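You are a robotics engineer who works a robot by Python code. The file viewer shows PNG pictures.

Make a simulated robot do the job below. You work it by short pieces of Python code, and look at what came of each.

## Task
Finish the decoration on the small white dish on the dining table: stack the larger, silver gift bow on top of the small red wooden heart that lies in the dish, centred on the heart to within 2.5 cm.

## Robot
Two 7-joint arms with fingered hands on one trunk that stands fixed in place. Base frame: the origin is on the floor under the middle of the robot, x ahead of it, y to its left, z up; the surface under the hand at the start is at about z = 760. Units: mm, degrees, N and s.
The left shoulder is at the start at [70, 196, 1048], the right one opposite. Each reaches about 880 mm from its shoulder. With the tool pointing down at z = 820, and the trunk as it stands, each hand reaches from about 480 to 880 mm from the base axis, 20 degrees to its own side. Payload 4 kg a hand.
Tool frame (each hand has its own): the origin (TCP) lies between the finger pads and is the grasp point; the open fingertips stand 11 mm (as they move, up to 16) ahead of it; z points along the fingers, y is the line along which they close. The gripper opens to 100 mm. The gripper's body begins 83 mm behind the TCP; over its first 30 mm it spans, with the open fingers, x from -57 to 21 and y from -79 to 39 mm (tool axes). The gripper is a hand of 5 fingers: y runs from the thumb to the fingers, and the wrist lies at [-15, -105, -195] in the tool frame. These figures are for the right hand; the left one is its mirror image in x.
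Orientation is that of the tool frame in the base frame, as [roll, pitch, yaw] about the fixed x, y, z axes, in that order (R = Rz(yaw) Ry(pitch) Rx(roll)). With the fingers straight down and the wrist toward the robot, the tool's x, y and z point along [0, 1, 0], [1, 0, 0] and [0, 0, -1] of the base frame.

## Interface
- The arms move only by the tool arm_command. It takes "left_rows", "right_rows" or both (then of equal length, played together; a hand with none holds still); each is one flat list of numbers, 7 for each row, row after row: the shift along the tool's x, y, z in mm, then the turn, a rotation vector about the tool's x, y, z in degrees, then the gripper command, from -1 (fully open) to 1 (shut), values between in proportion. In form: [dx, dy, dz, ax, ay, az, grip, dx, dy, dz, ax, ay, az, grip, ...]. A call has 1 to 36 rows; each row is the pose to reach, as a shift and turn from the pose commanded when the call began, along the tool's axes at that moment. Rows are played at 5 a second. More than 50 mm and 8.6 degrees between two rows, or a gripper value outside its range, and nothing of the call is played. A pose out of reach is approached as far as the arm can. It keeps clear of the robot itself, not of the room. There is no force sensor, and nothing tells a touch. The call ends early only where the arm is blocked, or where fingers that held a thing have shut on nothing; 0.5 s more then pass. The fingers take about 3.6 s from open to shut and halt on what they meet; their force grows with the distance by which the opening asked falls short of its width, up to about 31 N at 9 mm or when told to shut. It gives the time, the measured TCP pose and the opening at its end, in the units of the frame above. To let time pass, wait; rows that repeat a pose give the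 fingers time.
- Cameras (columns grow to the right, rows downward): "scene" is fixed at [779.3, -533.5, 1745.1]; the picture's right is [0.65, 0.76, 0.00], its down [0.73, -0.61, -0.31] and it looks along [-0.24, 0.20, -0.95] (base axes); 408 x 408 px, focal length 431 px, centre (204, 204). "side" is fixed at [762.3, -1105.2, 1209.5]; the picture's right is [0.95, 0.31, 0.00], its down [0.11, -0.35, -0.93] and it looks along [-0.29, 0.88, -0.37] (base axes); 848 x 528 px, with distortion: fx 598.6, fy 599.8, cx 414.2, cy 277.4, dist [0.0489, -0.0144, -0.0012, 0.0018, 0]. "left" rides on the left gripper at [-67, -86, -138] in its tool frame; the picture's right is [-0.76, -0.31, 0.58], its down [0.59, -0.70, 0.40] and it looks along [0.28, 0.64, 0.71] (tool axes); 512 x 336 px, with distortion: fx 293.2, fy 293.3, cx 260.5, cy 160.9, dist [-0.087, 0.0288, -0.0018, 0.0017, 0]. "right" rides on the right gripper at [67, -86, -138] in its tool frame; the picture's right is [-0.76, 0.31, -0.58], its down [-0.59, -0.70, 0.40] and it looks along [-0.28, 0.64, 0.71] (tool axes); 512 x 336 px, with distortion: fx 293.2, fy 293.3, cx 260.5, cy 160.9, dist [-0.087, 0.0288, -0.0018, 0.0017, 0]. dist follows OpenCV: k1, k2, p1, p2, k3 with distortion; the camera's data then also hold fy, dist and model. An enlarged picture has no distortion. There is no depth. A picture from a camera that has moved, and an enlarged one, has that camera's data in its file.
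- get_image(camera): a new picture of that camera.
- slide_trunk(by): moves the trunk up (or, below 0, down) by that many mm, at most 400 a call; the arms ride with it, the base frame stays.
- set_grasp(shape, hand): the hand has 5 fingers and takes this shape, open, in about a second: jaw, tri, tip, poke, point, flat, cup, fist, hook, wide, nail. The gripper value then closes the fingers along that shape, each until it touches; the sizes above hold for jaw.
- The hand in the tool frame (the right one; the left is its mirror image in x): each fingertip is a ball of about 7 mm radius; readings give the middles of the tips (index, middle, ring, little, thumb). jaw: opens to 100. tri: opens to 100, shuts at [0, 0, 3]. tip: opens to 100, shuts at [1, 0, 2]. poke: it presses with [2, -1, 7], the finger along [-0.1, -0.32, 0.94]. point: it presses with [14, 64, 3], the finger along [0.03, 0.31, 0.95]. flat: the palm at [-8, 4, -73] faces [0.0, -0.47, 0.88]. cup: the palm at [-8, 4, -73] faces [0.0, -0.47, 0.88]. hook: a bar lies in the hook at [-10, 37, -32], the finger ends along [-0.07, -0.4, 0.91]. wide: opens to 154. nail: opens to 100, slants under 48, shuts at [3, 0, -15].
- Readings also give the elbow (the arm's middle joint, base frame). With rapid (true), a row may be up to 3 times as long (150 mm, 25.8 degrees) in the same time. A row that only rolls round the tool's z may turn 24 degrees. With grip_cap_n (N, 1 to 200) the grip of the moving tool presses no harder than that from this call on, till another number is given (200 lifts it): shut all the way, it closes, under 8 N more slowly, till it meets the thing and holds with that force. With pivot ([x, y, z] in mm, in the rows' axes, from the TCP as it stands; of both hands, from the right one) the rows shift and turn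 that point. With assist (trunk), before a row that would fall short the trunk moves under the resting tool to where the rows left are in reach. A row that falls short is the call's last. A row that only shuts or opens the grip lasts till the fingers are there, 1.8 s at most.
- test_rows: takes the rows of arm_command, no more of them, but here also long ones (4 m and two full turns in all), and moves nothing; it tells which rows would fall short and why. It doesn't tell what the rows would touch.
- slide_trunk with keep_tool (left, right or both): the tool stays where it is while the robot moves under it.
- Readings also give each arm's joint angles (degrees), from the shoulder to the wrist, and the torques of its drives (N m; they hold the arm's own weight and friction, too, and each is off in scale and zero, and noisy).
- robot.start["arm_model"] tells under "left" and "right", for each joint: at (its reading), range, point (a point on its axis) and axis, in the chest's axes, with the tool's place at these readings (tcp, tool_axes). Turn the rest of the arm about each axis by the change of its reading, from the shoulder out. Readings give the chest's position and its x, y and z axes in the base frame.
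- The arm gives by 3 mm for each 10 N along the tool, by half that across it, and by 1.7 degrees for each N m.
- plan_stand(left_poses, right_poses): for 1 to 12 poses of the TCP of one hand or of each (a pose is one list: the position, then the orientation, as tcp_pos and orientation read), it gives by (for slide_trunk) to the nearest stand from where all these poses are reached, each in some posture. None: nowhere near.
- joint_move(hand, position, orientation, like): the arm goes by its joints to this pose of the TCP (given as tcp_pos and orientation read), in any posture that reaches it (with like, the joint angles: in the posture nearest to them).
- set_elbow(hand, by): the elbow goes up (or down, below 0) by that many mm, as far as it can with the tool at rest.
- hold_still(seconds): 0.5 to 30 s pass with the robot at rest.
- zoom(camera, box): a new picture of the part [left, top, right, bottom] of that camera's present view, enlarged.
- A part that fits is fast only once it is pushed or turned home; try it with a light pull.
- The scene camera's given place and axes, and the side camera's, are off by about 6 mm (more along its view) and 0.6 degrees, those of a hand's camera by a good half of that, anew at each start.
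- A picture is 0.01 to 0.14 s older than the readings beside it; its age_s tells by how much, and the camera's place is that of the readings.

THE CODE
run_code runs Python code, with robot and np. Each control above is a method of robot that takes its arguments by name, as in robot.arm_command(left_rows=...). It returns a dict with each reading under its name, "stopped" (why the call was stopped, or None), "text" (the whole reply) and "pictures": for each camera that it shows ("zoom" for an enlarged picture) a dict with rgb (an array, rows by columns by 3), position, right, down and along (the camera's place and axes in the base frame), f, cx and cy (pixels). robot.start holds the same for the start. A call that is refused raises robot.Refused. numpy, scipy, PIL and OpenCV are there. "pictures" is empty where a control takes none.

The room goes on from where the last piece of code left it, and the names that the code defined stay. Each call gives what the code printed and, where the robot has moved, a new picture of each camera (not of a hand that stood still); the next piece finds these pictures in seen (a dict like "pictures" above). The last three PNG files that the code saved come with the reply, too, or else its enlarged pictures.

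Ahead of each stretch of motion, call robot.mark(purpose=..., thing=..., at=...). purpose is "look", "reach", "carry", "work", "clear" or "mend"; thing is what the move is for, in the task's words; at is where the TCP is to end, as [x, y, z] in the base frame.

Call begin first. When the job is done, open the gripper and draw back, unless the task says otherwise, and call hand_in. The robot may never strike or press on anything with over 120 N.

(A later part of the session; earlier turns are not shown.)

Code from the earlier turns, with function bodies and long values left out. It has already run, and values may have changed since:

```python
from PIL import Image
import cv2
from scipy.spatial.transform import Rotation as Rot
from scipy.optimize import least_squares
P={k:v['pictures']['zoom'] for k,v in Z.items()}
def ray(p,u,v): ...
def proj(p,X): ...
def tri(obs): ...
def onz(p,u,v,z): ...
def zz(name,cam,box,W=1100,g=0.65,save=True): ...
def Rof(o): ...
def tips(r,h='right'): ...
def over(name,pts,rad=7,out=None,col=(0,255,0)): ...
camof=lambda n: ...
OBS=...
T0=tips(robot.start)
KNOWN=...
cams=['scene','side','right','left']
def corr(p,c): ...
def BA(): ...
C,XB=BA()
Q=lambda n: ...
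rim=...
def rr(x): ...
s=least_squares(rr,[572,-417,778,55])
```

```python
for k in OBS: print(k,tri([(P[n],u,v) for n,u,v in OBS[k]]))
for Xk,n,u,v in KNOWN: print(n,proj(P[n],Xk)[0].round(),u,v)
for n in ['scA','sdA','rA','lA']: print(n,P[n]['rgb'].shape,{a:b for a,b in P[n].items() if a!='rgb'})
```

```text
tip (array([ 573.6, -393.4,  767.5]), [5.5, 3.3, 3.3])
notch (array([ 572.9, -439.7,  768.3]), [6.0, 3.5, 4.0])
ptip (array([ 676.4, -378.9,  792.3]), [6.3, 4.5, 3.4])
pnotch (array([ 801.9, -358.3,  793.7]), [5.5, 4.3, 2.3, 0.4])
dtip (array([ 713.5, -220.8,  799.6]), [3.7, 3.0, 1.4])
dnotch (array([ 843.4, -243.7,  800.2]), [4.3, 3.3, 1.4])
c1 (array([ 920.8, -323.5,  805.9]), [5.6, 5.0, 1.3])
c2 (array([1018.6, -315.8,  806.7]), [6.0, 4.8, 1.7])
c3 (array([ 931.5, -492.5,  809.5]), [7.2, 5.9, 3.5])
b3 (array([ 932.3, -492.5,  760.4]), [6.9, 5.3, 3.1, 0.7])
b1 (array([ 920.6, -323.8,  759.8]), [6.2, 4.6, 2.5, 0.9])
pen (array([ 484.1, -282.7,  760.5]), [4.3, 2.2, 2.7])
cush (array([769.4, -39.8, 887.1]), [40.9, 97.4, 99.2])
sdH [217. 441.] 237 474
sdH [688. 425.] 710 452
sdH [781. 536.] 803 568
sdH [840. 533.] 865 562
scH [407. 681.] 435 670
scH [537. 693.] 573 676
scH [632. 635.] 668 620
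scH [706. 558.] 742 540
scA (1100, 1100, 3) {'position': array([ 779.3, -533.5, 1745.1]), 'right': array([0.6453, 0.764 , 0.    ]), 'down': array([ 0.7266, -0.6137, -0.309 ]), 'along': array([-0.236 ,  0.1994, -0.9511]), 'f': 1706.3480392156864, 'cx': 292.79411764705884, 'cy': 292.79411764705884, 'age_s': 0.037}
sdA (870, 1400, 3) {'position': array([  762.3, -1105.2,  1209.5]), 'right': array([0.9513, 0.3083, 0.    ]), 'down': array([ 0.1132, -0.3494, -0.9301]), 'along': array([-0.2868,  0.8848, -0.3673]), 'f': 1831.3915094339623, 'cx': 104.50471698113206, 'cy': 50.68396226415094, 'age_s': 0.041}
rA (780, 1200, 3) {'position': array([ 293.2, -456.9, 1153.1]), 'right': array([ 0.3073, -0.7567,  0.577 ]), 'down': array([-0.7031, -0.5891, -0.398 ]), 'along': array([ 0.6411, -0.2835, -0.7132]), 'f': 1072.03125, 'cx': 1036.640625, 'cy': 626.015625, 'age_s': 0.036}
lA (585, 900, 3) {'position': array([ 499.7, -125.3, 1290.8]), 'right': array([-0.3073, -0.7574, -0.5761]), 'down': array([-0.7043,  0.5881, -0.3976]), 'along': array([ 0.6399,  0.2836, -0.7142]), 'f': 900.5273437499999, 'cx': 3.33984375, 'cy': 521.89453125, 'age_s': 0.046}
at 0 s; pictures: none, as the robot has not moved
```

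```python
del OBS['cush']
C,XB=BA()
s=least_squares(rr,[572,-417,778,55]);print('rim',s.x.round(1),np.round(s.fun,1));DISH=s.x
for n in ['sc_dish','sd_dish','r_dish']:
    a=P[n]['rgb'].astype(int);m=((a[...,0]>110)&(a[...,0]>2.2*a[...,1])).astype(np.uint8)
    cs,_=cv2.findContours(m,cv2.RETR_EXTERNAL,cv2.CHAIN_APPROX_NONE);c=max(cs,key=cv2.contourArea)[:,0]
    W=np.array([onz(Q(n),u+.5,v+.5,XB['tip'][2])[:2] for u,v in c],np.float32);M=cv2.moments(W)
    print(n,M['m10']/M['m00'],M['m01']/M['m00'],W.min(0),W.max(0))
# bow features (pixel coords in 1200-wide enlargements)
def B(n,u,v):
    s=P[n]['rgb'].shape[1]/1200;return (Q(n),u*s,v*s)
print('root',tri([B('sc_bow',630,600),B('sd_bow',578,480)]))
print('top loop corner',tri([B('sc_bow',435,580),B('sd_bow',525,220)]))
print('top loop2 ',tri([B('sc_bow',585,470),B('sd_bow',680,160),B('r_bow',650,300)]))
print('outer L (sc left)',tri([B('sc_bow',213,585),B('sd_bow',277,525)]))
print('outer UL',tri([B('sc_bow',330,315),B('sd_bow',210,320)]))
print('outer top',tri([B('sc_bow',705,180),B('sd_bow',410,165),B('r_bow',530,610)]))
print('outer UR',tri([B('sc_bow',930,340),B('sd_bow',500,92),B('r_bow',297,370)]))
print('outer R',tri([B('sc_bow',1003,650),B('r_bow',362,168)]))
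print('outer LR',tri([B('sc_bow',820,930),B('r_bow',545,102)]))
print('outer low',tri([B('sc_bow',515,987),B('r_bow',770,185),B('sd_bow',960,470)]))
print('bag',tri([(Q('sd_bag'),412,88),(Q('rA'),1040,615)]),tri([(Q('sd_bag'),483,194),(Q('rA'),797,602)]))
```

```text
rms 0.4672150642476836 max 1.330782659065755
scene [-0.29 -0.7  -7.98 -0.18 -0.18 -0.37]
side [-3.23 -1.82  4.62  0.26 -0.09  0.06]
right [-1.5  -0.27  0.96 -0.08 -0.19  0.15]
left [ 0.56  0.17 -1.28 -0.08  0.11 -0.08]
tip [ 570.7 -394.9  772.1]
notch [ 570.2 -440.9  772.6]
ptip [ 673.2 -379.9  795.9]
pnotch [ 798.6 -358.7  796.6]
dtip [ 710.3 -222.6  804.7]
dnotch [ 839.8 -244.8  804.8]
c1 [ 917.4 -324.2  810.4]
c2 [1015.1 -315.9  810.6]
c3 [ 929.2 -491.7  810.7]
b3 [ 929.5 -492.   762.4]
b1 [ 917.  -323.8  762.5]
pen [ 481.6 -286.1  767.3]
rim [ 570.4 -420.2  783.9   54.3] [-0.1  0.3 -0.7 -0.1  0.2 -0.2  0.1  0.1 -0.1 -0.4  0.2 -0.1  0.2  0.6]
sc_dish 571.062643021615 -423.40070526210513 [ 549.1 -445.4] [ 592.9 -395.5]
sd_dish 570.4443712905279 -423.110265415943 [ 548.4 -445.1] [ 593.  -395.1]
r_dish 569.5111636075584 -423.10682956406725 [ 545.5 -445.5] [ 592.7 -395.2]
root (array([ 708.7, -558.8,  761.7]), [1.0, 1.0])
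top loop corner (array([ 698.3, -573.9,  812.4]), [1.7, 1.7])
top loop2  (array([ 705.3, -550.5,  803.9]), [8.1, 11.7, 4.7])
outer L (sc left) (array([ 675.5, -597. ,  776.7]), [0.9, 0.9])
outer UL (array([ 659.8, -565.7,  780.8]), [0.6, 0.6])
outer top (array([ 672.7, -538.9,  782.8]), [20.1, 9.7, 27.3])
outer UR (array([ 693.9, -511.7,  771.9]), [16.1, 13.0, 15.3])
outer R (array([ 744.5, -520.6,  746.3]), [5.9, 5.9])
outer LR (array([ 758.1, -547.7,  768.5]), [17.5, 17.5])
outer low (array([ 748.3, -579.5,  792.7]), [19.8, 17.4, 7.2])
bag (array([ 495.9, -543.6,  928.6]), [0.9, 0.9]) (array([ 504.2, -491.4,  851.7]), [0.1, 0.1])
at 0 s; pictures: none, as the robot has not moved
```

```python
loops={'L':[(215,510),(212,655)],'UL':[(283,370),(383,254)],'U':[(640,165),(775,192)],'UR':[(885,283),(974,402)],'R':[(1012,582),(988,736)],'LR':[(877,882),(757,973)],'D':[(585,999),(441,971)],'LL':[(385,939),(280,838)]}
def onzB(u,v,z):
    q,u,v=B('sc_bow',u,v);return onz(q,u,v,z)
pts={k:[onzB(u,v,778) for u,v in l] for k,l in loops.items()}
A=np.array(sum(pts.values(),[]));cen=least_squares(lambda x:np.hypot(*(A[:,:2]-x[:2]).T)-x[2],[708,-558,50]).x;print(cen)
for k,l in pts.items():
    print(k,[(round(np.hypot(*(X[:2]-cen[:2])),1),round(np.degrees(np.arctan2(*(X[:2]-cen[:2])[::-1])))) for X in l])
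for n in ['sd_bow','r_bow']:
    a=np.array(Image.open(n+'.png'));s=1200/P[n]['rgb'].shape[1]
    for k,l in loops.items():
        for i,(u,v) in enumerate(l):
            uv=(proj(Q(n),np.array([onzB(u,v,z) for z in (770,780,790)]))*s).astype(int)
            cv2.line(a,tuple(uv[0]),tuple(uv[2]),(0,255,0),1);cv2.circle(a,tuple(uv[1]),4,(0,255,255),-1)
            cv2.putText(a,k+str(i),tuple(uv[1]+6),0,.6,(0,255,255),2)
    Image.fromarray(a).save(n+'_o.png')
# top-down view
def topdown(q,c,z,half=80,px=900):
    g=np.linspace(half,-half,px);X,Y=np.meshgrid(c[0]+g,c[1]+g,indexing='ij')
    uv=proj(q,np.stack([X.ravel(),Y.ravel(),np.full(X.size,z)],1)).reshape(px,px,2).astype(np.float32)-.5
    return cv2.remap(q['rgb'],uv[...,0],uv[...,1],cv2.INTER_CUBIC)
a=topdown(Q('sc_bow'),cen,778);Image.fromarray((255*(a/255)**.65).astype(np.uint8)).save('td.png')
```

```text
[ 707.46539586 -558.63144939   49.69918262]
L [(np.float64(50.0), -139), (np.float64(49.8), -119)]
UL [(np.float64(48.5), -161), (np.float64(49.1), 177)]
U [(np.float64(50.3), 137), (np.float64(50.9), 118)]
UR [(np.float64(49.0), 97), (np.float64(49.6), 76)]
R [(np.float64(49.6), 50), (np.float64(50.3), 29)]
LR [(np.float64(48.7), 3), (np.float64(49.9), -18)]
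D [(np.float64(49.3), -42), (np.float64(50.0), -63)]
LL [(np.float64(50.0), -72), (np.float64(50.2), -92)]
at 0 s; pictures: sd_bow_o.png, r_bow_o.png, td.png
```

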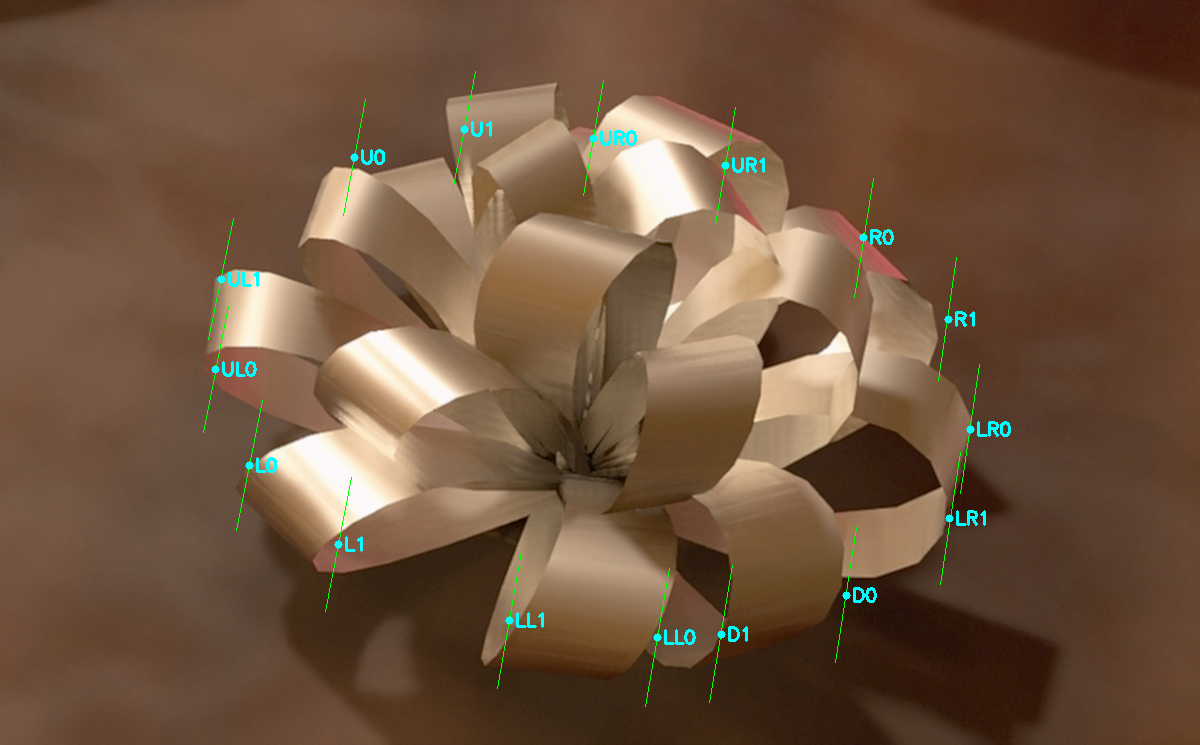

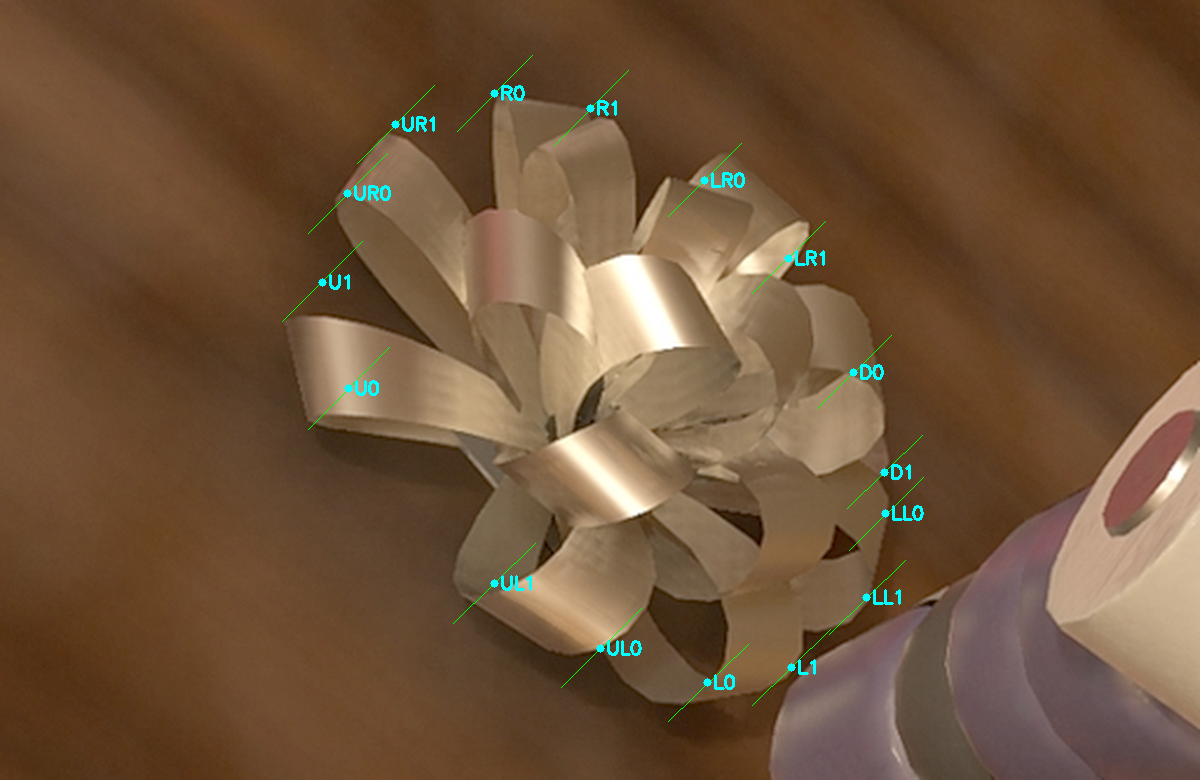

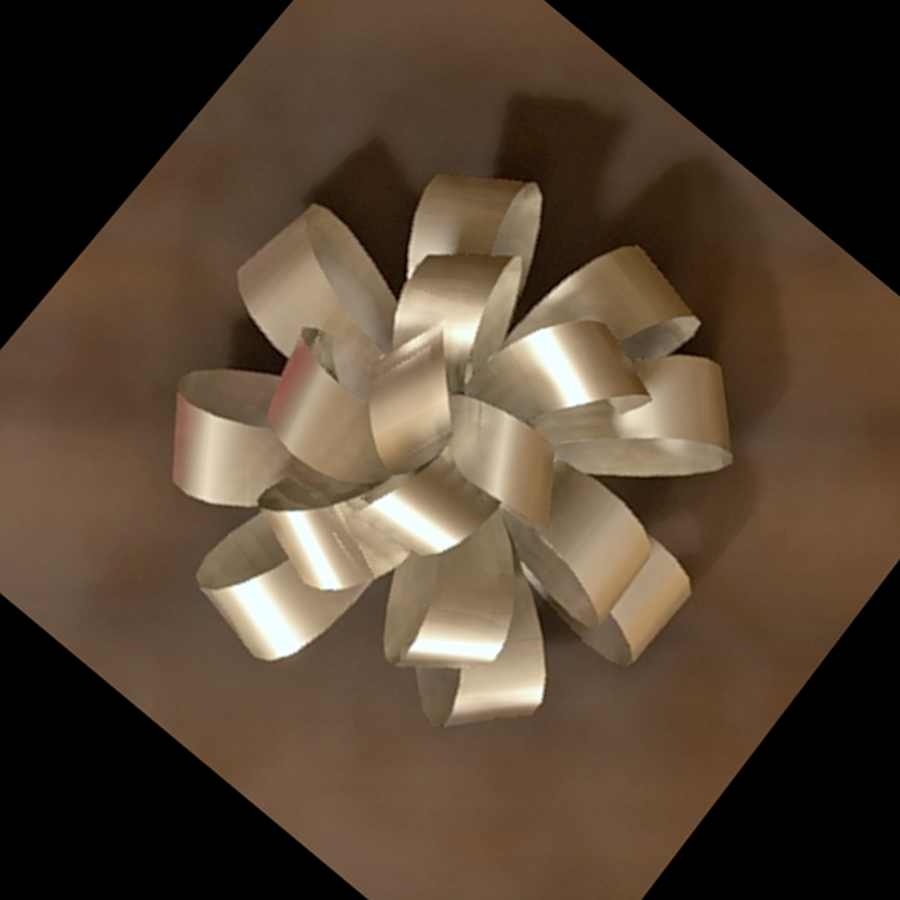

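```python
from scipy.spatial.transform import Slerp
cmdP=np.array(robot.start['right_tcp_pos']);cmdR=Rof(robot.start['right_orientation'])
R0=Rof([180,0,90])
def Rg(phi,tilt): return Rot.from_euler('z',phi,degrees=True).as_matrix()@Rot.from_euler('x',-tilt,degrees=True).as_matrix()@R0
RG=Rg(1,12)
print('wrist off',RG@[-15,-105,-195],'tips',(np.array(robot.start['right_fingertips'])@RG.T).round(1))
def rows(poses):
    out=[]
    for p,R,g in poses:
        out+=list(cmdR.T@(np.array(p)-cmdP))+list(np.degrees(Rot.from_matrix(cmdR.T@R).as_rotvec()))+[g]
    return [float(x) for x in out]
def bez(ctrl,n,R1,g0,g1,Ra=None):
    ctrl=np.array(ctrl,float);t=np.linspace(0,1,400)
    from math import comb
    m=len(ctrl)-1;c=sum(comb(m,i)*((1-t)**(m-i)*t**i)[:,None]*ctrl[i] for i in range(m+1))
    L=np.r_[0,np.cumsum(np.linalg.norm(np.diff(c,axis=0),axis=1))]
    sl=Slerp([0,1],Rot.from_matrix([cmdR if Ra is None else Ra,R1]));o=[]
    for k in range(1,n+1):
        s=k/n;s=s*s*(3-2*s)
        o.append((np.array([np.interp(s*L[-1],L,c[:,j]) for j in range(3)]),sl(s).as_matrix(),g0+(g1-g0)*s))
    return o
gw=lambda w:1-2*w/154
G=np.array([707.5,-561.5,784.]);PRE=G+[0,0,55]
path=bez([cmdP,[700,-560,1020],PRE],14,RG,-1,gw(124))
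print(np.array([p for p,_,_ in path]).round())
PL=np.array([570.5,-426,796.])
t=robot.test_rows(right_rows=rows(path+[(G,RG,0),(G+[0,0,60],RG,0),(PL+[0,0,50],RG,0),(PL,RG,0),(PL+[0,0,150],RG,0)]))
print(t['text'])
```

```text
wrist off [-105.43551162   24.03412281  193.85745751] tips [[ 55.6   6.4  -1.6]
 [ 57.3 -10.6  -1.8]
 [ 58.  -26.6   6.3]
 [ 52.8 -36.   28.5]
 [-57.6  -2.   -3.1]]
[[ 385. -523. 1016.]
 [ 402. -525. 1016.]
 [ 428. -528. 1015.]
 [ 461. -532. 1013.]
 [ 500. -537. 1009.]
 [ 542. -542. 1002.]
 [ 584. -547.  990.]
 [ 625. -551.  972.]
 [ 659. -556.  947.]
 [ 684. -559.  918.]
 [ 699. -560.  887.]
 [ 705. -561.  862.]
 [ 707. -561.  845.]
 [ 708. -562.  839.]]
right hand would fall short: row 17, 18, 19 (row 17: joint 2, 7 at its end (1 is at the shoulder); short by 68.0 mm and 0.0 degrees; another posture of the arm reaches the last pose; with assist the robot looks for a place from which the rows are in reach)
right fingertips at the last pose, as now bent (base frame): [[625.0, -419.0, 946.0], [627.0, -437.0, 946.0], [628.0, -453.0, 953.0], [624.0, -463.0, 977.0], [512.0, -428.0, 944.0]]
at 0 s; pictures: scene, side
```

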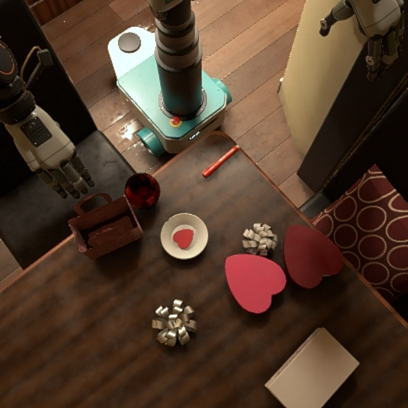

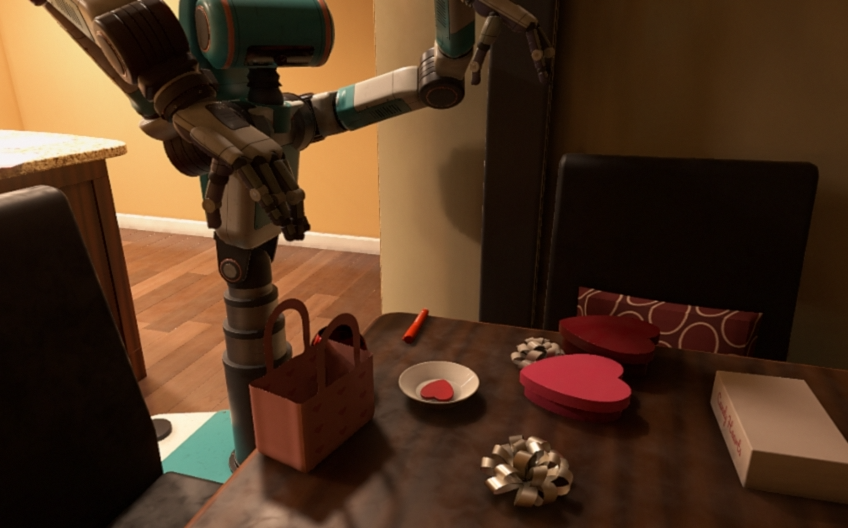

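```python
AM=robot.start['arm_model']['right'];CH=np.array(robot.start['chest position']);CA=np.array(robot.start['chest axes']).T
lo,hi=np.array(AM['range']).T
def fk(q):
    R=np.eye(3);t=np.zeros(3);pts=[]
    for i in range(7):
        p=np.array(AM['point'][i]);a=np.array(AM['axis'][i]);a=a/np.linalg.norm(a)
        pts.append(CH+CA@(R@p+t))
        Ri=Rot.from_rotvec(a*np.radians(q[i]-AM['at'][i])).as_matrix()
        t=R@(p-Ri@p)+t;R=R@Ri
    return CH+CA@(R@AM['tcp']+t),CA@R@np.array(AM['tool_axes']).T,np.array(pts)
q0=np.array(AM['at']);print(fk(q0))
def ik(p,R,qi,w=1e-2):
    def r(q):
        a,b,_=fk(q);return np.r_[a-p,3*np.degrees(Rot.from_matrix(b.T@R).as_rotvec()),w*(q-qi)]
    s=least_squares(r,np.clip(qi,lo+.01,hi-.01),bounds=(lo,hi));return s.x,np.linalg.norm(s.fun[:6])
q=q0
for p,R,_ in path+[(G,RG,0),(G+[0,0,60],RG,0),((G+PL)/2+[0,0,55],RG,0),(PL+[0,0,50],RG,0),(PL,RG,0)]:
    q,e=ik(p,R,q);print(p.round(),q.round(),round(e,1),fk(q)[2][3].round())
rng=np.random.default_rng(0)
for nm,p in [('G',G),('PL',PL)]:
    sol=[]
    for i in range(40):
        q,e=ik(p,RG,rng.uniform(lo,hi),1e-3)
        if e<.5: sol.append(np.r_[q,fk(q)[2][3]])
    sol=np.array(sol);print(nm);print(sol[np.argsort(sol[:,1])].round().astype(int))
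```

```text
(array([ 378.91419, -522.90422, 1017.77327]), array([[ 5.41530000e-04,  1.00005161e+00,  7.73745512e-18],
       [ 1.00000006e+00, -6.33380000e-04, -2.02800000e-04],
       [-1.95940000e-04, -1.20000000e-07, -1.00005169e+00]]), array([[  70.17707, -125.20006, 1049.01625],
       [  70.17707, -196.20006, 1049.00205],
       [  43.43816, -252.81528, 1130.70133],
       [   5.35809, -402.35082, 1317.34966],
       [  91.80282, -460.44996, 1298.34428],
       [ 273.76173, -537.73914, 1212.65769],
       [ 306.89291, -537.83158, 1168.71087]]))
[ 385. -523. 1016.] [ 27. 146. -43. 109. -16.  34. 141.] 0.0 [  11. -404. 1317.]
[ 402. -525. 1016.] [ 24. 145. -41. 107. -15.  33. 142.] 0.0 [  27. -407. 1318.]
[ 428. -528. 1015.] [ 19. 144. -37. 104. -15.  33. 143.] 0.0 [  51. -411. 1317.]
[ 461. -532. 1013.] [ 12. 143. -33.  99. -15.  32. 144.] 0.0 [  83. -415. 1315.]
[ 500. -537. 1009.] [  5. 142. -27.  93. -14.  32. 144.] 0.0 [ 120. -417. 1308.]
[ 542. -542. 1002.] [ -4. 142. -22.  86. -13.  32. 145.] 0.0 [ 160. -418. 1297.]
[ 584. -547.  990.] [-14. 141. -16.  78. -12.  33. 145.] 0.0 [ 202. -417. 1279.]
[ 625. -551.  972.] [-24. 142. -10.  69. -11.  33. 145.] 0.0 [ 242. -413. 1254.]
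[ 659. -556.  947.] [-34. 142.  -6.  60.  -9.  34. 144.] 0.0 [ 277. -409. 1224.]
[ 684. -559.  918.] [-42. 143.  -2.  53.  -8.  34. 143.] 0.0 [ 303. -405. 1193.]
[ 699. -560.  887.] [-49. 143.   1.  48.  -7.  32. 142.] 0.0 [ 319. -403. 1167.]
[ 705. -561.  862.] [-53. 143.   3.  46.  -6.  31. 141.] 0.0 [ 328. -402. 1149.]
[ 707. -561.  845.] [-55. 143.   3.  46.  -6.  29. 140.] 0.0 [ 332. -401. 1139.]
[ 708. -562.  839.] [-56. 143.   4.  46.  -6.  29. 140.] 0.0 [ 333. -401. 1135.]
[ 708. -562.  784.] [-63. 142.   8.  43.  -5.  25. 138.] 0.0 [ 340. -404. 1100.]
[ 708. -562.  844.] [-55. 143.   3.  46.  -6.  29. 140.] 0.0 [ 332. -401. 1138.]
[ 639. -494.  845.] [-35. 147.  -9.  82. -13.   9. 151.] 0.0 [ 293. -387. 1230.]
[ 570. -426.  846.] [-23. 147. -13. 103. -35.   1. 172.] 16.5 [ 249. -389. 1272.]
[ 570. -426.  796.] [-31. 147. -10. 105.  23. -11. 115.] 0.0 [ 278. -387. 1247.]
G
[[  99   13  106   43  110   52  106  399 -299 1035]
 [ 101   13  111   43  -75  -50  -75  398 -302 1044]
 [ 103   14  116   43  -79  -47  -75  397 -306 1053]
 [ 107   17  129   43   87   42  104  391 -319 1073]
 [ 108   18  131   43   84   41  104  390 -321 1077]
 [ 113   23  147   43   65   34  107  379 -343 1094]
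 [ 113   23  147   43 -115  -34  -73  379 -343 1094]
 [  68   30   12   43   16  -69  -36  335 -375  919]
 [  68   30   12   43 -164   69  144  334 -375  919]
 [  68   30   12   43 -164   69  144  334 -375  919]
 [  67   32    8   43 -160   68  146  330 -382  920]
 [  67   33    5   43 -158   68  147  328 -386  921]
 [  67   37   -6   43   31  -66  -29  319 -401  927]
 [  70   45  -28   43   48  -61  -22  305 -427  947]
 [ 113   46 -147   43  -44   29  157  320 -431 1081]
 [ 113   46 -147   43  -44   29  157  320 -431 1081]
 [  71   46  -34   43   52  -59  -20  303 -432  953]
 [  84   52  -70   43   75  -50  -14  296 -451  995]
 [  84   52  -71   43 -105   49  166  296 -451  996]
 [ 100   52 -109   43  -79   39  166  302 -451 1041]
 [  98   53 -106   43  -82   40  167  301 -452 1036]
 [  93   53  -92   43   89  -43  -13  298 -453 1021]
 [ -66  136   27   43  -36   27  153  324 -426 1086]
 [ -66  136   27   43  145  -27  -27  324 -426 1086]
 [ -64  140   13   43  -13   25  142  336 -410 1097]
 [ -63  147   -5   43   19   26  126  353 -386 1105]]
PL
[[  90  -23   88  105  136   77   88  394  -92  993]
 [  80  -22   77  105  141   83   95  384  -97  945]
 [  78  -21   75  105  143   85   97  380 -100  934]
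 [ 111  -19  113  105  126   60   73  400 -111 1102]
 [ 117  -16  121  105  124   54   68  396 -127 1136]
 [ 120  -14  125  105  -57  -51 -115  394 -138 1153]
 [  54   -7   45  105  164   98  123  324 -174  817]
 [  54   -7   45  105  164   98  123  324 -174  817]
 [  54   -7   45  105  164   98  123  324 -174  817]
 [  46    2   35  105   -5 -100  -44  294 -224  789]
 [ 137    4  147  105  122   29   43  356 -235 1238]
 [  42    9   29  105    2 -100  -35  273 -262  778]
 [  38   16   22  105   10  -99  -26  251 -304  776]
 [  33   33   10  105 -155   94  172  210 -388  800]
 [  33   33   10  105 -155   94  172  210 -388  800]
 [  33   33   10  105 -155   94  172  210 -388  800]
 [  32   40    4  105   31  -90   -1  197 -420  820]
 [  32   48   -2  105   36  -85    5  185 -450  846]
 [  32   53   -6  105   39  -82   10  179 -467  865]
 [ 137   70 -147  105 -121   43 -134  192 -512 1111]
 [ 137   70 -147  105 -121   43 -134  192 -512 1111]
 [ 133   72 -141  105   58  -45   44  189 -516 1099]
 [ 131   72 -138  105 -122   46 -137  187 -517 1094]
 [ 122   75 -127  105   58  -49   40  182 -521 1076]
 [  65   76  -59  105 -127   62 -150  170 -522  998]
 [ 107   77 -108  105   56  -53   37  178 -524 1053]
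 [  94   77  -93  105   55  -56   35  175 -524 1036]
 [  92   77  -91  105 -125   56 -145  174 -524 1034]
 [ -40  112   28  105   59  -41   48  196 -508 1123]
 [ -32  122   13  105 -121   31 -123  215 -484 1169]
 [ -31  125    9  105   58  -29   60  222 -476 1182]
 [ -30  130    4  105 -124   24 -112  235 -457 1203]
 [ -31  146   -9  105   28  -12  110  275 -393 1245]
 [ -31  147  -10  105 -157   11  -65  278 -387 1247]
 [ -31  147  -10  105   23  -11  115  278 -387 1247]]
at 0 s; pictures: none, as the robot has not moved
```

```python
import time
def full(pg,tg,pp,tp):
    Ra=Rg(pg,tg);Rb=Rg(pp,tp)
    a=bez([cmdP,[700,-560,1020],PRE],14,Ra,-1,-1)+[(G+[0,0,28],Ra,-1),(G,Ra,-1),(G+[0,0,25],Ra,-1)]
    b=bez([G+[0,0,25],G+[0,0,70],PL+[0,0,75],PL+[0,0,30]],12,Rb,-1,-1,Ra)+[(PL,Rb,-1)]+[(PL+[0,0,z],Rb,-1) for z in (30,70,110,150)]
    return a+b
t0=time.time()
for pg,tg in [(1,12),(1,6)]:
  for pp,tp in [(1,12),(1,6),(1,0),(10,6),(10,0),(15,10),(20,12),(-15,6),(-30,6),(-30,0)]:
    t=robot.test_rows(right_rows=rows(full(pg,tg,pp,tp)))
    print(pg,tg,pp,tp,t['text'].split('\n')[0][:170])
print(time.time()-t0,t.keys())
```

```text
1 12 1 12 right hand would fall short: row 25, 26, 27, 28, 29, 30, 31, 32, 33, 34 (row 25: joint 2, 7 at its end (1 is at the shoulder); short by 18.0 mm and 1.0 degrees; another p
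1 12 1 6 right hand would fall short: row 33, 34 (row 33: joint 2, 7 at its end (1 is at the shoulder); short by 30.0 mm and 1.0 degrees; another posture of the arm reaches the la
1 12 1 0 every row is in reach
1 12 10 6 every row is in reach
1 12 10 0 every row is in reach
1 12 15 10 every row is in reach
1 12 20 12 every row is in reach
1 12 -15 6 right hand would fall short: row 24, 25, 26, 27, 28, 29, 30, 31, 32, 33, 34 (row 24: joint 2, 7 at its end (1 is at the shoulder); short by 29.0 mm and 2.0 degrees; anoth
1 12 -30 6 right hand would fall short: row 22, 23, 24, 25, 26, 27, 28, 29, 30, 31, 32, 33, 34 (row 22: joint 2, 7 at its end (1 is at the shoulder); short by 8.0 mm and 1.0 degrees
1 12 -30 0 right hand would fall short: row 23, 24, 25, 26, 27, 28, 29, 30, 31, 32, 33, 34 (row 23: joint 2, 7 at its end (1 is at the shoulder); short by 24.0 mm and 4.0 degrees; a
1 6 1 12 right hand would fall short: row 26, 27, 28, 29, 30, 31, 32, 33, 34 (row 26: joint 2, 7 at its end (1 is at the shoulder); short by 25.0 mm and 1.0 degrees; another postu
1 6 1 6 right hand would fall short: row 33, 34 (row 33: joint 2, 7 at its end (1 is at the shoulder); short by 30.0 mm and 1.0 degrees; another posture of the arm reaches the la
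1 6 1 0 every row is in reach
1 6 10 6 every row is in reach
1 6 10 0 every row is in reach
1 6 15 10 every row is in reach
1 6 20 12 every row is in reach
1 6 -15 6 right hand would fall short: row 24, 25, 26, 27, 28, 29, 30, 31, 32, 33, 34 (row 24: joint 2, 7 at its end (1 is at the shoulder); short by 10.0 mm and 1.0 degrees; anoth
1 6 -30 6 right hand would fall short: row 23, 24, 25, 26, 27, 28, 29, 30, 31, 32, 33, 34 (row 23: joint 2, 7 at its end (1 is at the shoulder); short by 18.0 mm and 3.0 degrees; a
1 6 -30 0 right hand would fall short: row 23, 24, 25, 26, 27, 28, 29, 30, 31, 32, 33, 34 (row 23: joint 2, 7 at its end (1 is at the shoulder); short by 5.0 mm and 1.0 degrees; an
8.794624328613281 dict_keys(['stopped', 'text', 'right hand would fall short', 'right fingertips at the last pose, as now bent (base frame)', 'pictures'])
at 0 s; pictures: scene, side
```

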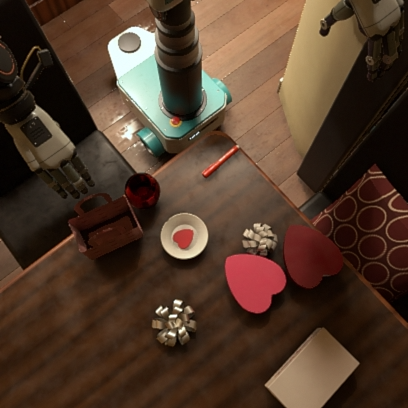

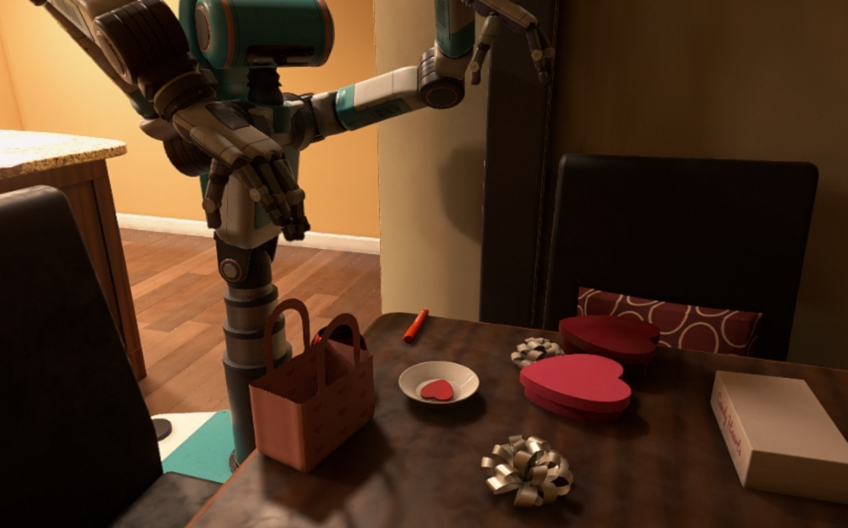

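```python
t=robot.test_rows(right_rows=rows(full(1,8,14,8)));print(t['text'].split('\n')[0])
assert 'every row' in t['text']
RG=Rg(1,8)
def go(poses,**k):
    global cmdP,cmdR,last
    r=robot.arm_command(right_rows=rows(poses),**k)
    cmdP=np.array(poses[-1][0],float);cmdR=poses[-1][1];last=r
    print(r['stopped']);print('\n'.join(l for l in r['text'].split('\n') if not l.startswith('left')))
    print('cmd',cmdP.round(1),'tips',tips(r).round(1).tolist())
    return r
robot.mark(purpose='reach',thing='larger, silver gift bow',at=G.tolist())
r=robot.set_grasp(shape='wide',hand='right');print(r['right_width'],r['right_fingertips'],r['right_tcp_pos'])
r=go(bez([cmdP,[700,-560,1020],PRE],14,RG,-1,gw(124)))
```

```text
every row is in reach
152.2 [[6.3, 82.3, -21.1], [-10.9, 80.5, -14.1], [-28.2, 81.1, -15.5], [-46.9, 75.3, -40.7], [-0.6, -85.4, -13.1]] [378.9, -522.7, 1015.8]
None
time_s: 4.8
right_tcp_pos: [706.8, -562.4, 841.8]
right_orientation: [180.0, 8.2, 90.8]
right_width: 124.0
right_shape: wide
right_fingertips: [[5.4, 67.9, -6.5], [-10.9, 68.8, -2.8], [-27.5, 70.1, -7.3], [-42.6, 65.0, -29.4], [-1.0, -69.1, -3.2]]
right_joint angles: [-57.7, 140.6, 9.2, 41.6, -7.8, 33.4, 140.5]
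right_joint torques: [18.03, 4.49, 2.84, -6.86, 0.26, -0.66, 0.07]
right_elbow: [329.7, -410.0, 1126.1]
right joints allow a turn about the tool's z of: [10.0, -10.0]
trunk travel left (down, up): [-248.0, 498.0]
chest position: [50.9, -0.1, 1051.9]
chest axes: [[0.986, 0.0, -0.167], [0.0, 1.0, 0.0001], [0.167, -0.0001, 0.986]]
cmd [ 707.5 -561.5  839. ] tips [[774.6, -555.2, 847.5], [775.7, -571.8, 846.1], [777.3, -587.6, 852.9], [772.3, -599.5, 877.0], [637.7, -563.9, 845.1]]
at 5 s; pictures: scene, right, side
```

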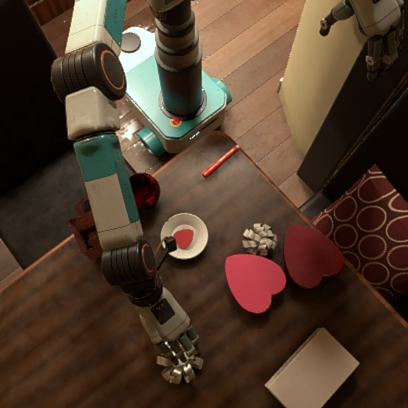

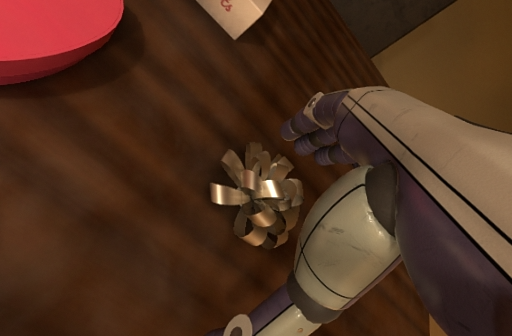

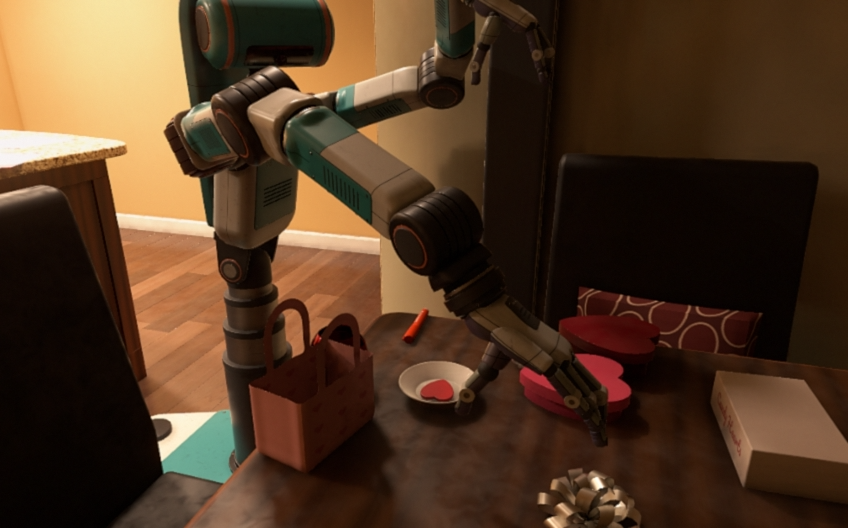

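```python
zz('sc2','scene',[145,325,213,393],1100);zz('sd2','side',[517,440,659,528],1200);zz('r2','right',[180,135,340,255],1300)
```

```text
at 5 s; pictures: sc2.png, sd2.png, r2.png
```

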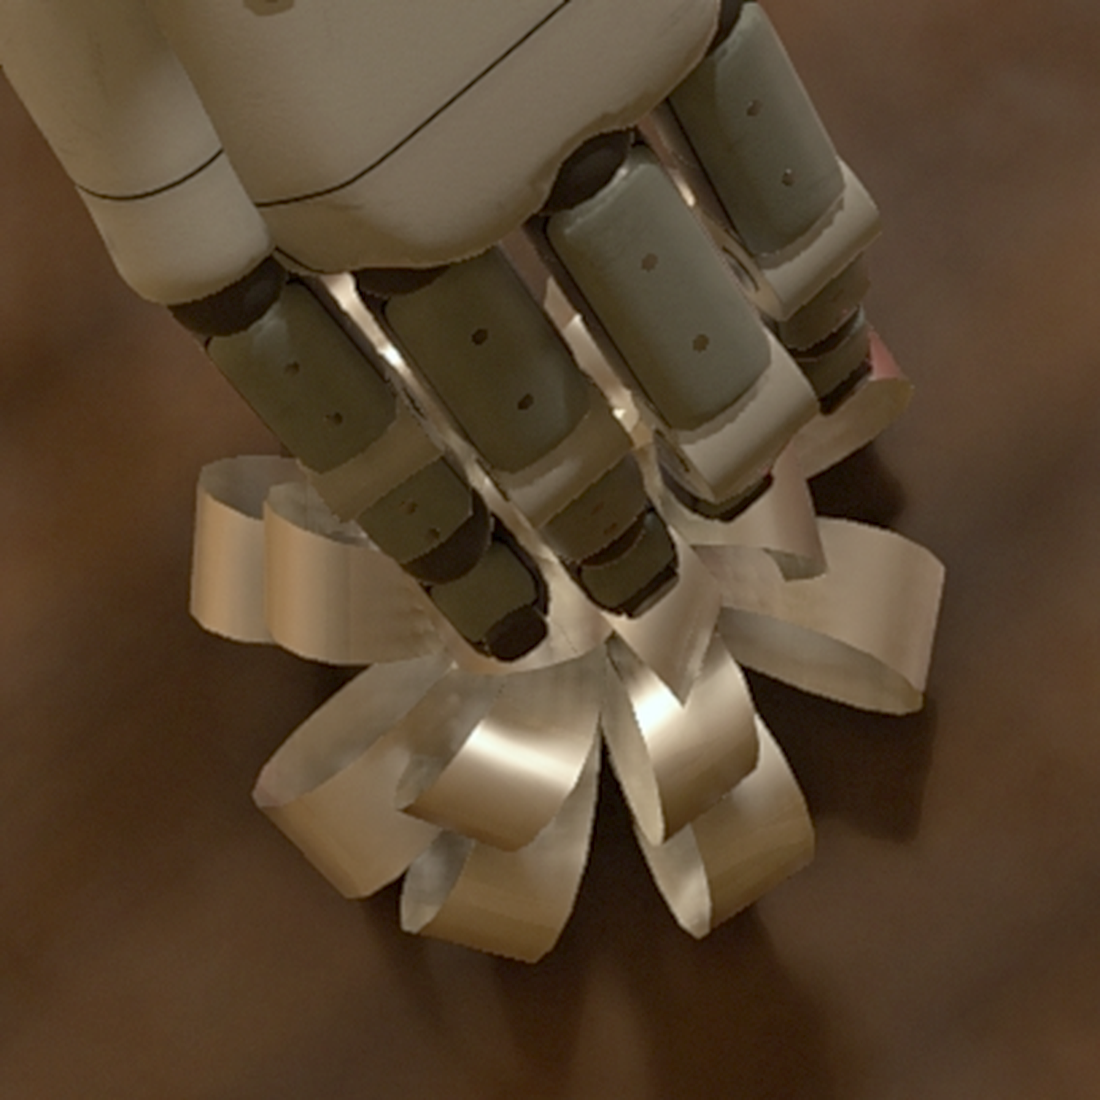

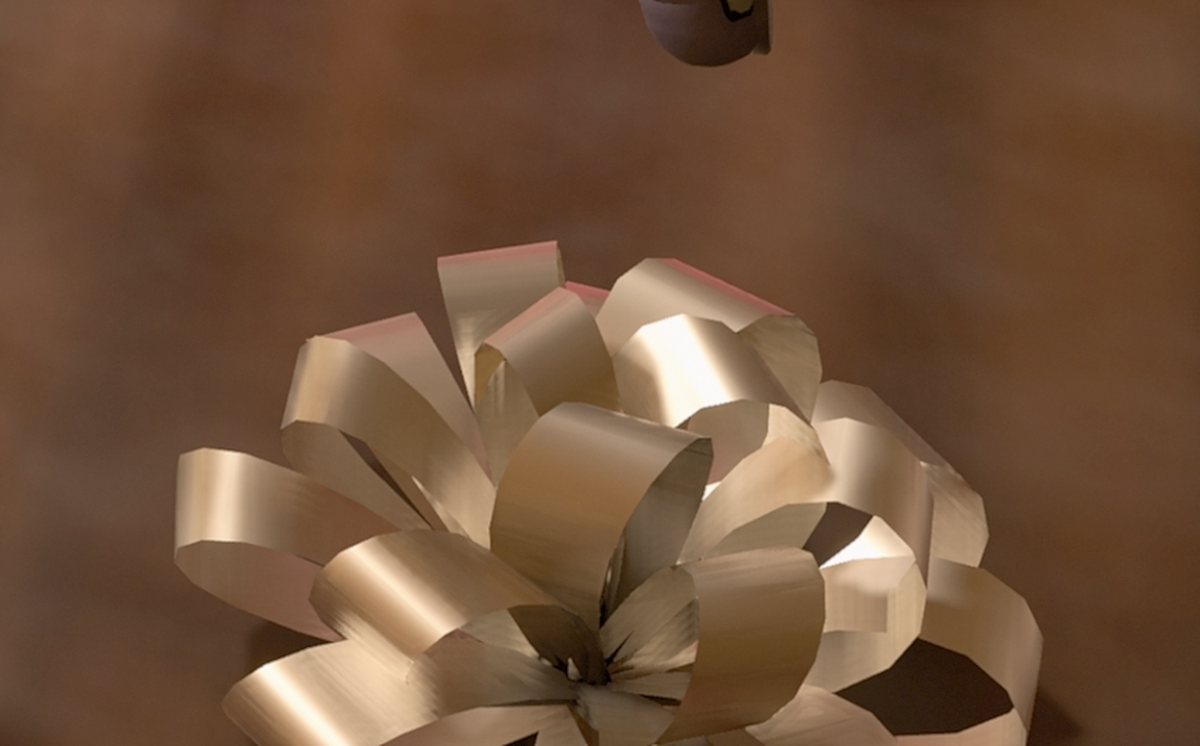

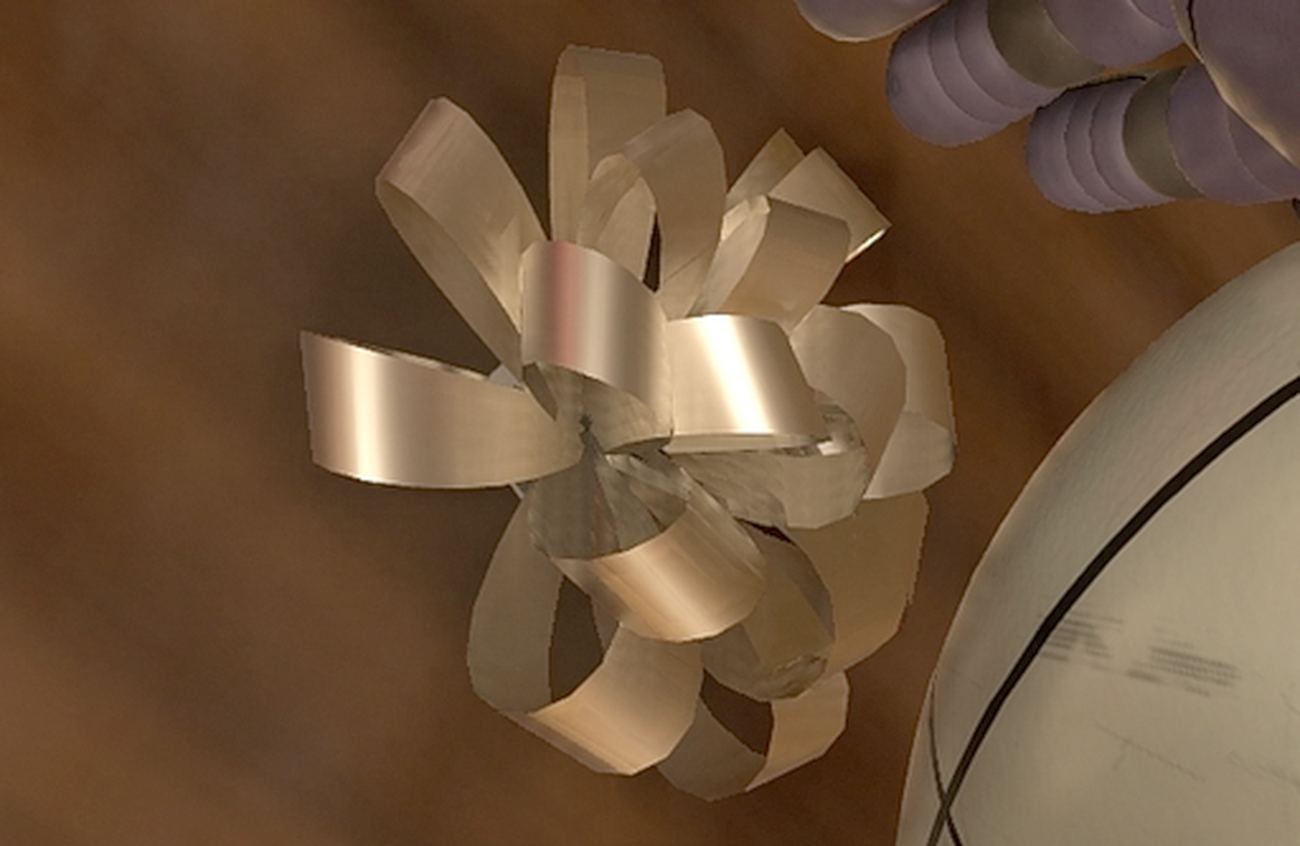

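```python
l2={'L':[(200,473),(191,615)],'R':[(945,566),(921,708)],'LR':[(814,857),(700,938)],'D':[(538,962),(403,928)],'LL':[(355,899),(252,800)]}
D=[]
for k,l in l2.items():
    for i,(u,v) in enumerate(l):
        d=onz(Q('sc2'),u,v,778)-pts[k][i];D.append(d);print(k,i,d.round(1))
D=np.mean(D,0);BC=cen[:2]+D[:2];print('new centre',BC)
print('root',tri([(Q('sc2'),588,585),(Q('sd2'),592,688),(Q('r2'),590,440)]))
print('UL0',tri([(Q('sd2'),176,555),(Q('r2'),632,772)]),'UL1',tri([(Q('sd2'),178,460),(Q('r2'),515,714)]))
print('top corner',tri([(Q('sd2'),437,258),(Q('r2'),560,560)]))
print('R0',tri([(Q('sc2'),945,566),(Q('r2'),568,47)]),'R1',tri([(Q('sc2'),921,708),(Q('r2'),660,60)]))
print('LR0',tri([(Q('sc2'),814,857),(Q('r2'),815,148)]),'LR1',tri([(Q('sc2'),700,938),(Q('r2'),890,226)]))
G=np.array([BC[0],BC[1]-3,784.])
sh=np.array([70,-196,1049])
for ph in (1,-10,-23,-45,-60):
    print(ph,[round(np.linalg.norm(G+Rg(ph,tl)@[-15,-105,-195]-sh)) for tl in (0,8,15,22)])
print('now',np.linalg.norm(cmdP+cmdR@[-15,-105,-195]-sh))
for e in (2,10,20,30,40): print(e,np.linalg.norm(fk([0,90,0,e,0,0,0])[2][5]-sh))
zz('sc_dish2','scene',[150,203,218,271],408,1);zz('sd_dish2','side',[370,340,512,430],848,1)
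```

```text
L 0 [ 64.9 -36.1   0. ]
L 1 [ 64.6 -37.    0. ]
R 0 [ 66.9 -38.4   0. ]
R 1 [ 66.1 -38.1   0. ]
LR 0 [ 66.6 -39.1   0. ]
LR 1 [ 65.8 -38.7   0. ]
D 0 [ 65.7 -38.6   0. ]
D 1 [ 65.1 -38.1   0. ]
LL 0 [ 65.6 -37.7   0. ]
LL 1 [ 65.1 -38.    0. ]
new centre [ 773.10539586 -596.61144939]
root (array([ 774.7, -597.5,  760.5]), [3.3, 2.1, 3.4])
UL0 (array([ 724.9, -609.7,  779.5]), [1.0, 1.0]) UL1 (array([ 722.5, -592.3,  778.2]), [1.5, 1.5])
top corner (array([ 741.1, -577.5,  797.2]), [11.4, 11.4])
R0 (array([ 806.1, -559.6,  776.8]), [0.5, 0.5]) R1 (array([ 817.5, -573.2,  776.6]), [0.5, 0.5])
LR0 (array([ 821.2, -596.9,  783.7]), [2.7, 2.7]) LR1 (array([ 819.3, -613.8,  785.1]), [2.3, 2.3])
1 [735, 719, 706, 695]
-10 [722, 712, 704, 697]
-23 [712, 708, 706, 705]
-45 [709, 717, 725, 734]
-60 [717, 732, 746, 761]
now 640.0191978818046
2 661.2167363716889
10 663.0576583584945
20 660.8239688557449
30 653.5692183740426
40 641.3487934103119
at 5 s; pictures: sc_dish2.png, sd_dish2.png
```

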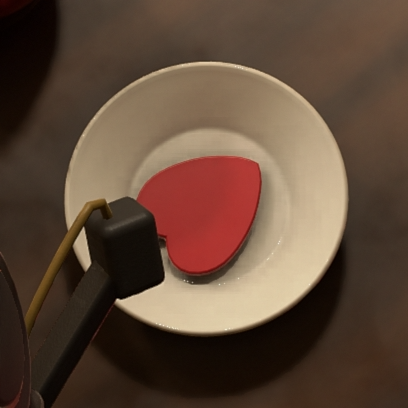

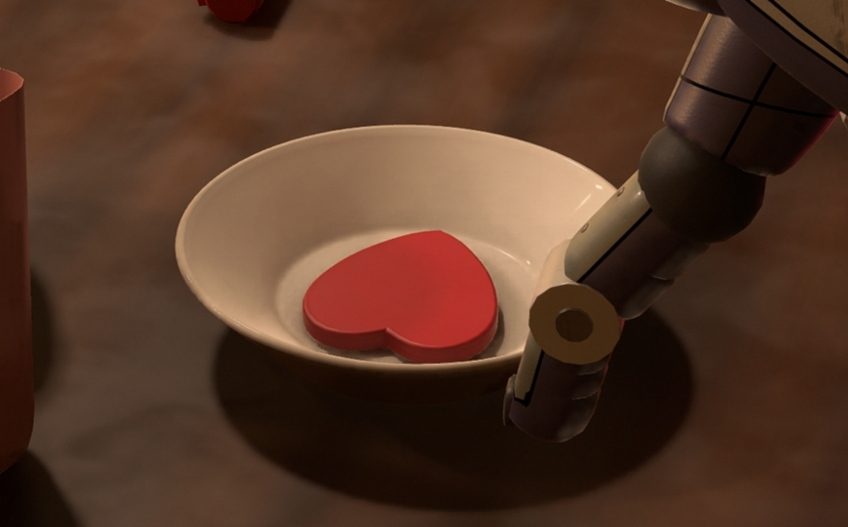

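```python
BC=np.array([773.,-597.5]);G=np.array([BC[0],BC[1]-3,784.]);PRE=G+[0,0,55]
def pose(p,R): return [float(x) for x in p]+[float(x) for x in Rot.from_matrix(R).as_euler('xyz',degrees=True)]
t=robot.test_rows(right_rows=rows([(PRE,RG,0),(G,RG,0)]));print(t['text'])
for ph,tl in [(1,8),(1,15),(1,25),(-10,15),(-23,0),(-23,8)]:
    try:
        t=robot.plan_stand(right_poses=[pose(G,Rg(ph,tl)),pose(PRE,Rg(ph,tl)),pose(PL,Rg(14,tl))]);print(ph,tl,t['text'])
    except robot.Refused as e: print(ph,tl,'refused',e)
print(last['left_tcp_pos'],last['left_joint angles'])
```

```text
right hand would fall short: row 1, 2 (row 1: joint 1, 2 at its end (1 is at the shoulder); short by 58.0 mm and 0.0 degrees; no clear posture reaches the last pose from here; with assist the robot looks for a place from which the rows are in reach)
right fingertips at the last pose, as now bent (base frame): [[839.0, -593.0, 791.0], [842.0, -610.0, 790.0], [843.0, -625.0, 796.0], [838.0, -638.0, 820.0], [702.0, -603.0, 788.0]]
1 8 by: None
1 15 by: None
1 25 by: None
-10 15 by: None
-23 0 by: None
-23 8 by: None
[585.9, -59.7, 1154.8] [112.3, 1.8, -51.3, 74.0, 52.6, -115.2, 55.0]
at 5 s; pictures: scene, side
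```

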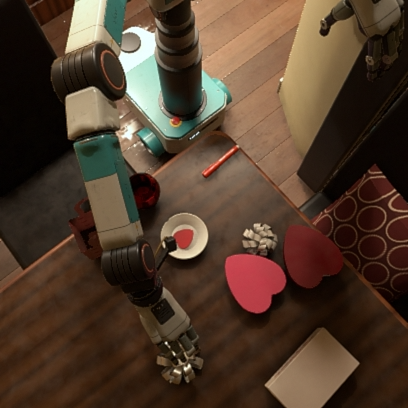

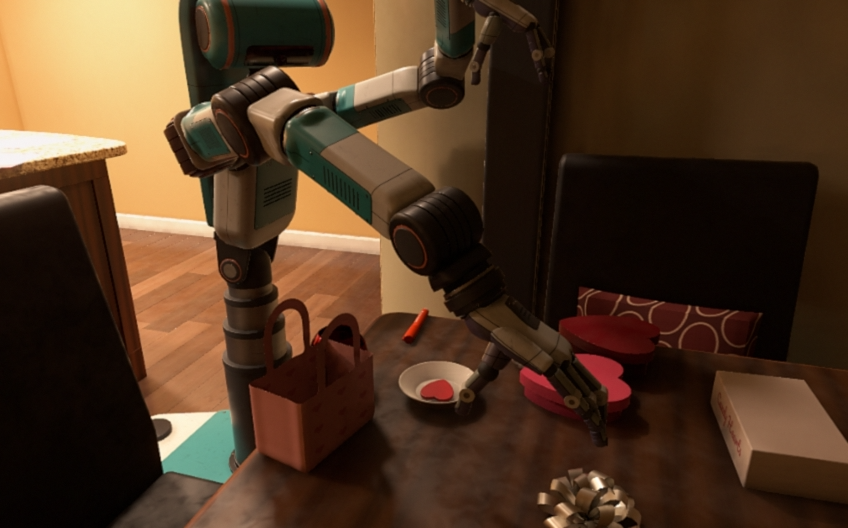

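```python
def Rg3(phi,tilt,pitch): return Rot.from_euler('z',phi,degrees=True).as_matrix()@Rot.from_euler('x',-tilt,degrees=True).as_matrix()@Rot.from_euler('y',-pitch,degrees=True).as_matrix()@R0
def ps(l):
    try: return robot.plan_stand(right_poses=l)['text']
    except robot.Refused as e: return 'refused '+str(e)
t0=time.time()
for ph,tl,pi in [(1,8,0),(-23,8,0),(1,25,0),(1,35,0),(1,15,10),(-10,15,10),(-23,8,10),(-23,8,15),(-10,15,15),(-23,8,20)]:
    R=Rg3(ph,tl,pi);w=G+R@[-15,-105,-195]
    print(ph,tl,pi,w.round(),round(np.linalg.norm(w-sh)),ps([pose(G,R)]))
for f in (0,.2,.4,.6,.8):
    p=np.array([707.5,-561.5,784])*(1-f)+G*f;w=p+RG@[-15,-105,-195]
    print(f,round(np.linalg.norm(w-sh)),ps([pose(p,RG)]))
print(time.time()-t0)
```

```text
1 8 0 [ 668. -590.  979.] 719 by: None
-23 8 0 [ 681. -548.  979.] 709 by: None
1 25 0 [ 667. -534.  967.] 691 by: None
1 35 0 [ 666. -503.  952.] 678 by: -200.0
1 15 10 [ 635. -572.  956.] 685 by: None
-10 15 10 [ 643. -547.  956.] 678 by: -200.0
-23 8 10 [ 650. -538.  958.] 680 by: -200.0
-23 8 15 [ 636. -534.  946.] 667 by: -200.0
-10 15 15 [ 628. -547.  944.] 668 by: -200.0
-23 8 20 [ 623. -531.  932.] 657 by: -200.0
0 644 by: -200.0
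0.2 659 by: -200.0
0.4 674 by: -200.0
0.6 689 by: None
0.8 704 by: None
2.0257139205932617
at 5 s; pictures: scene, side
```

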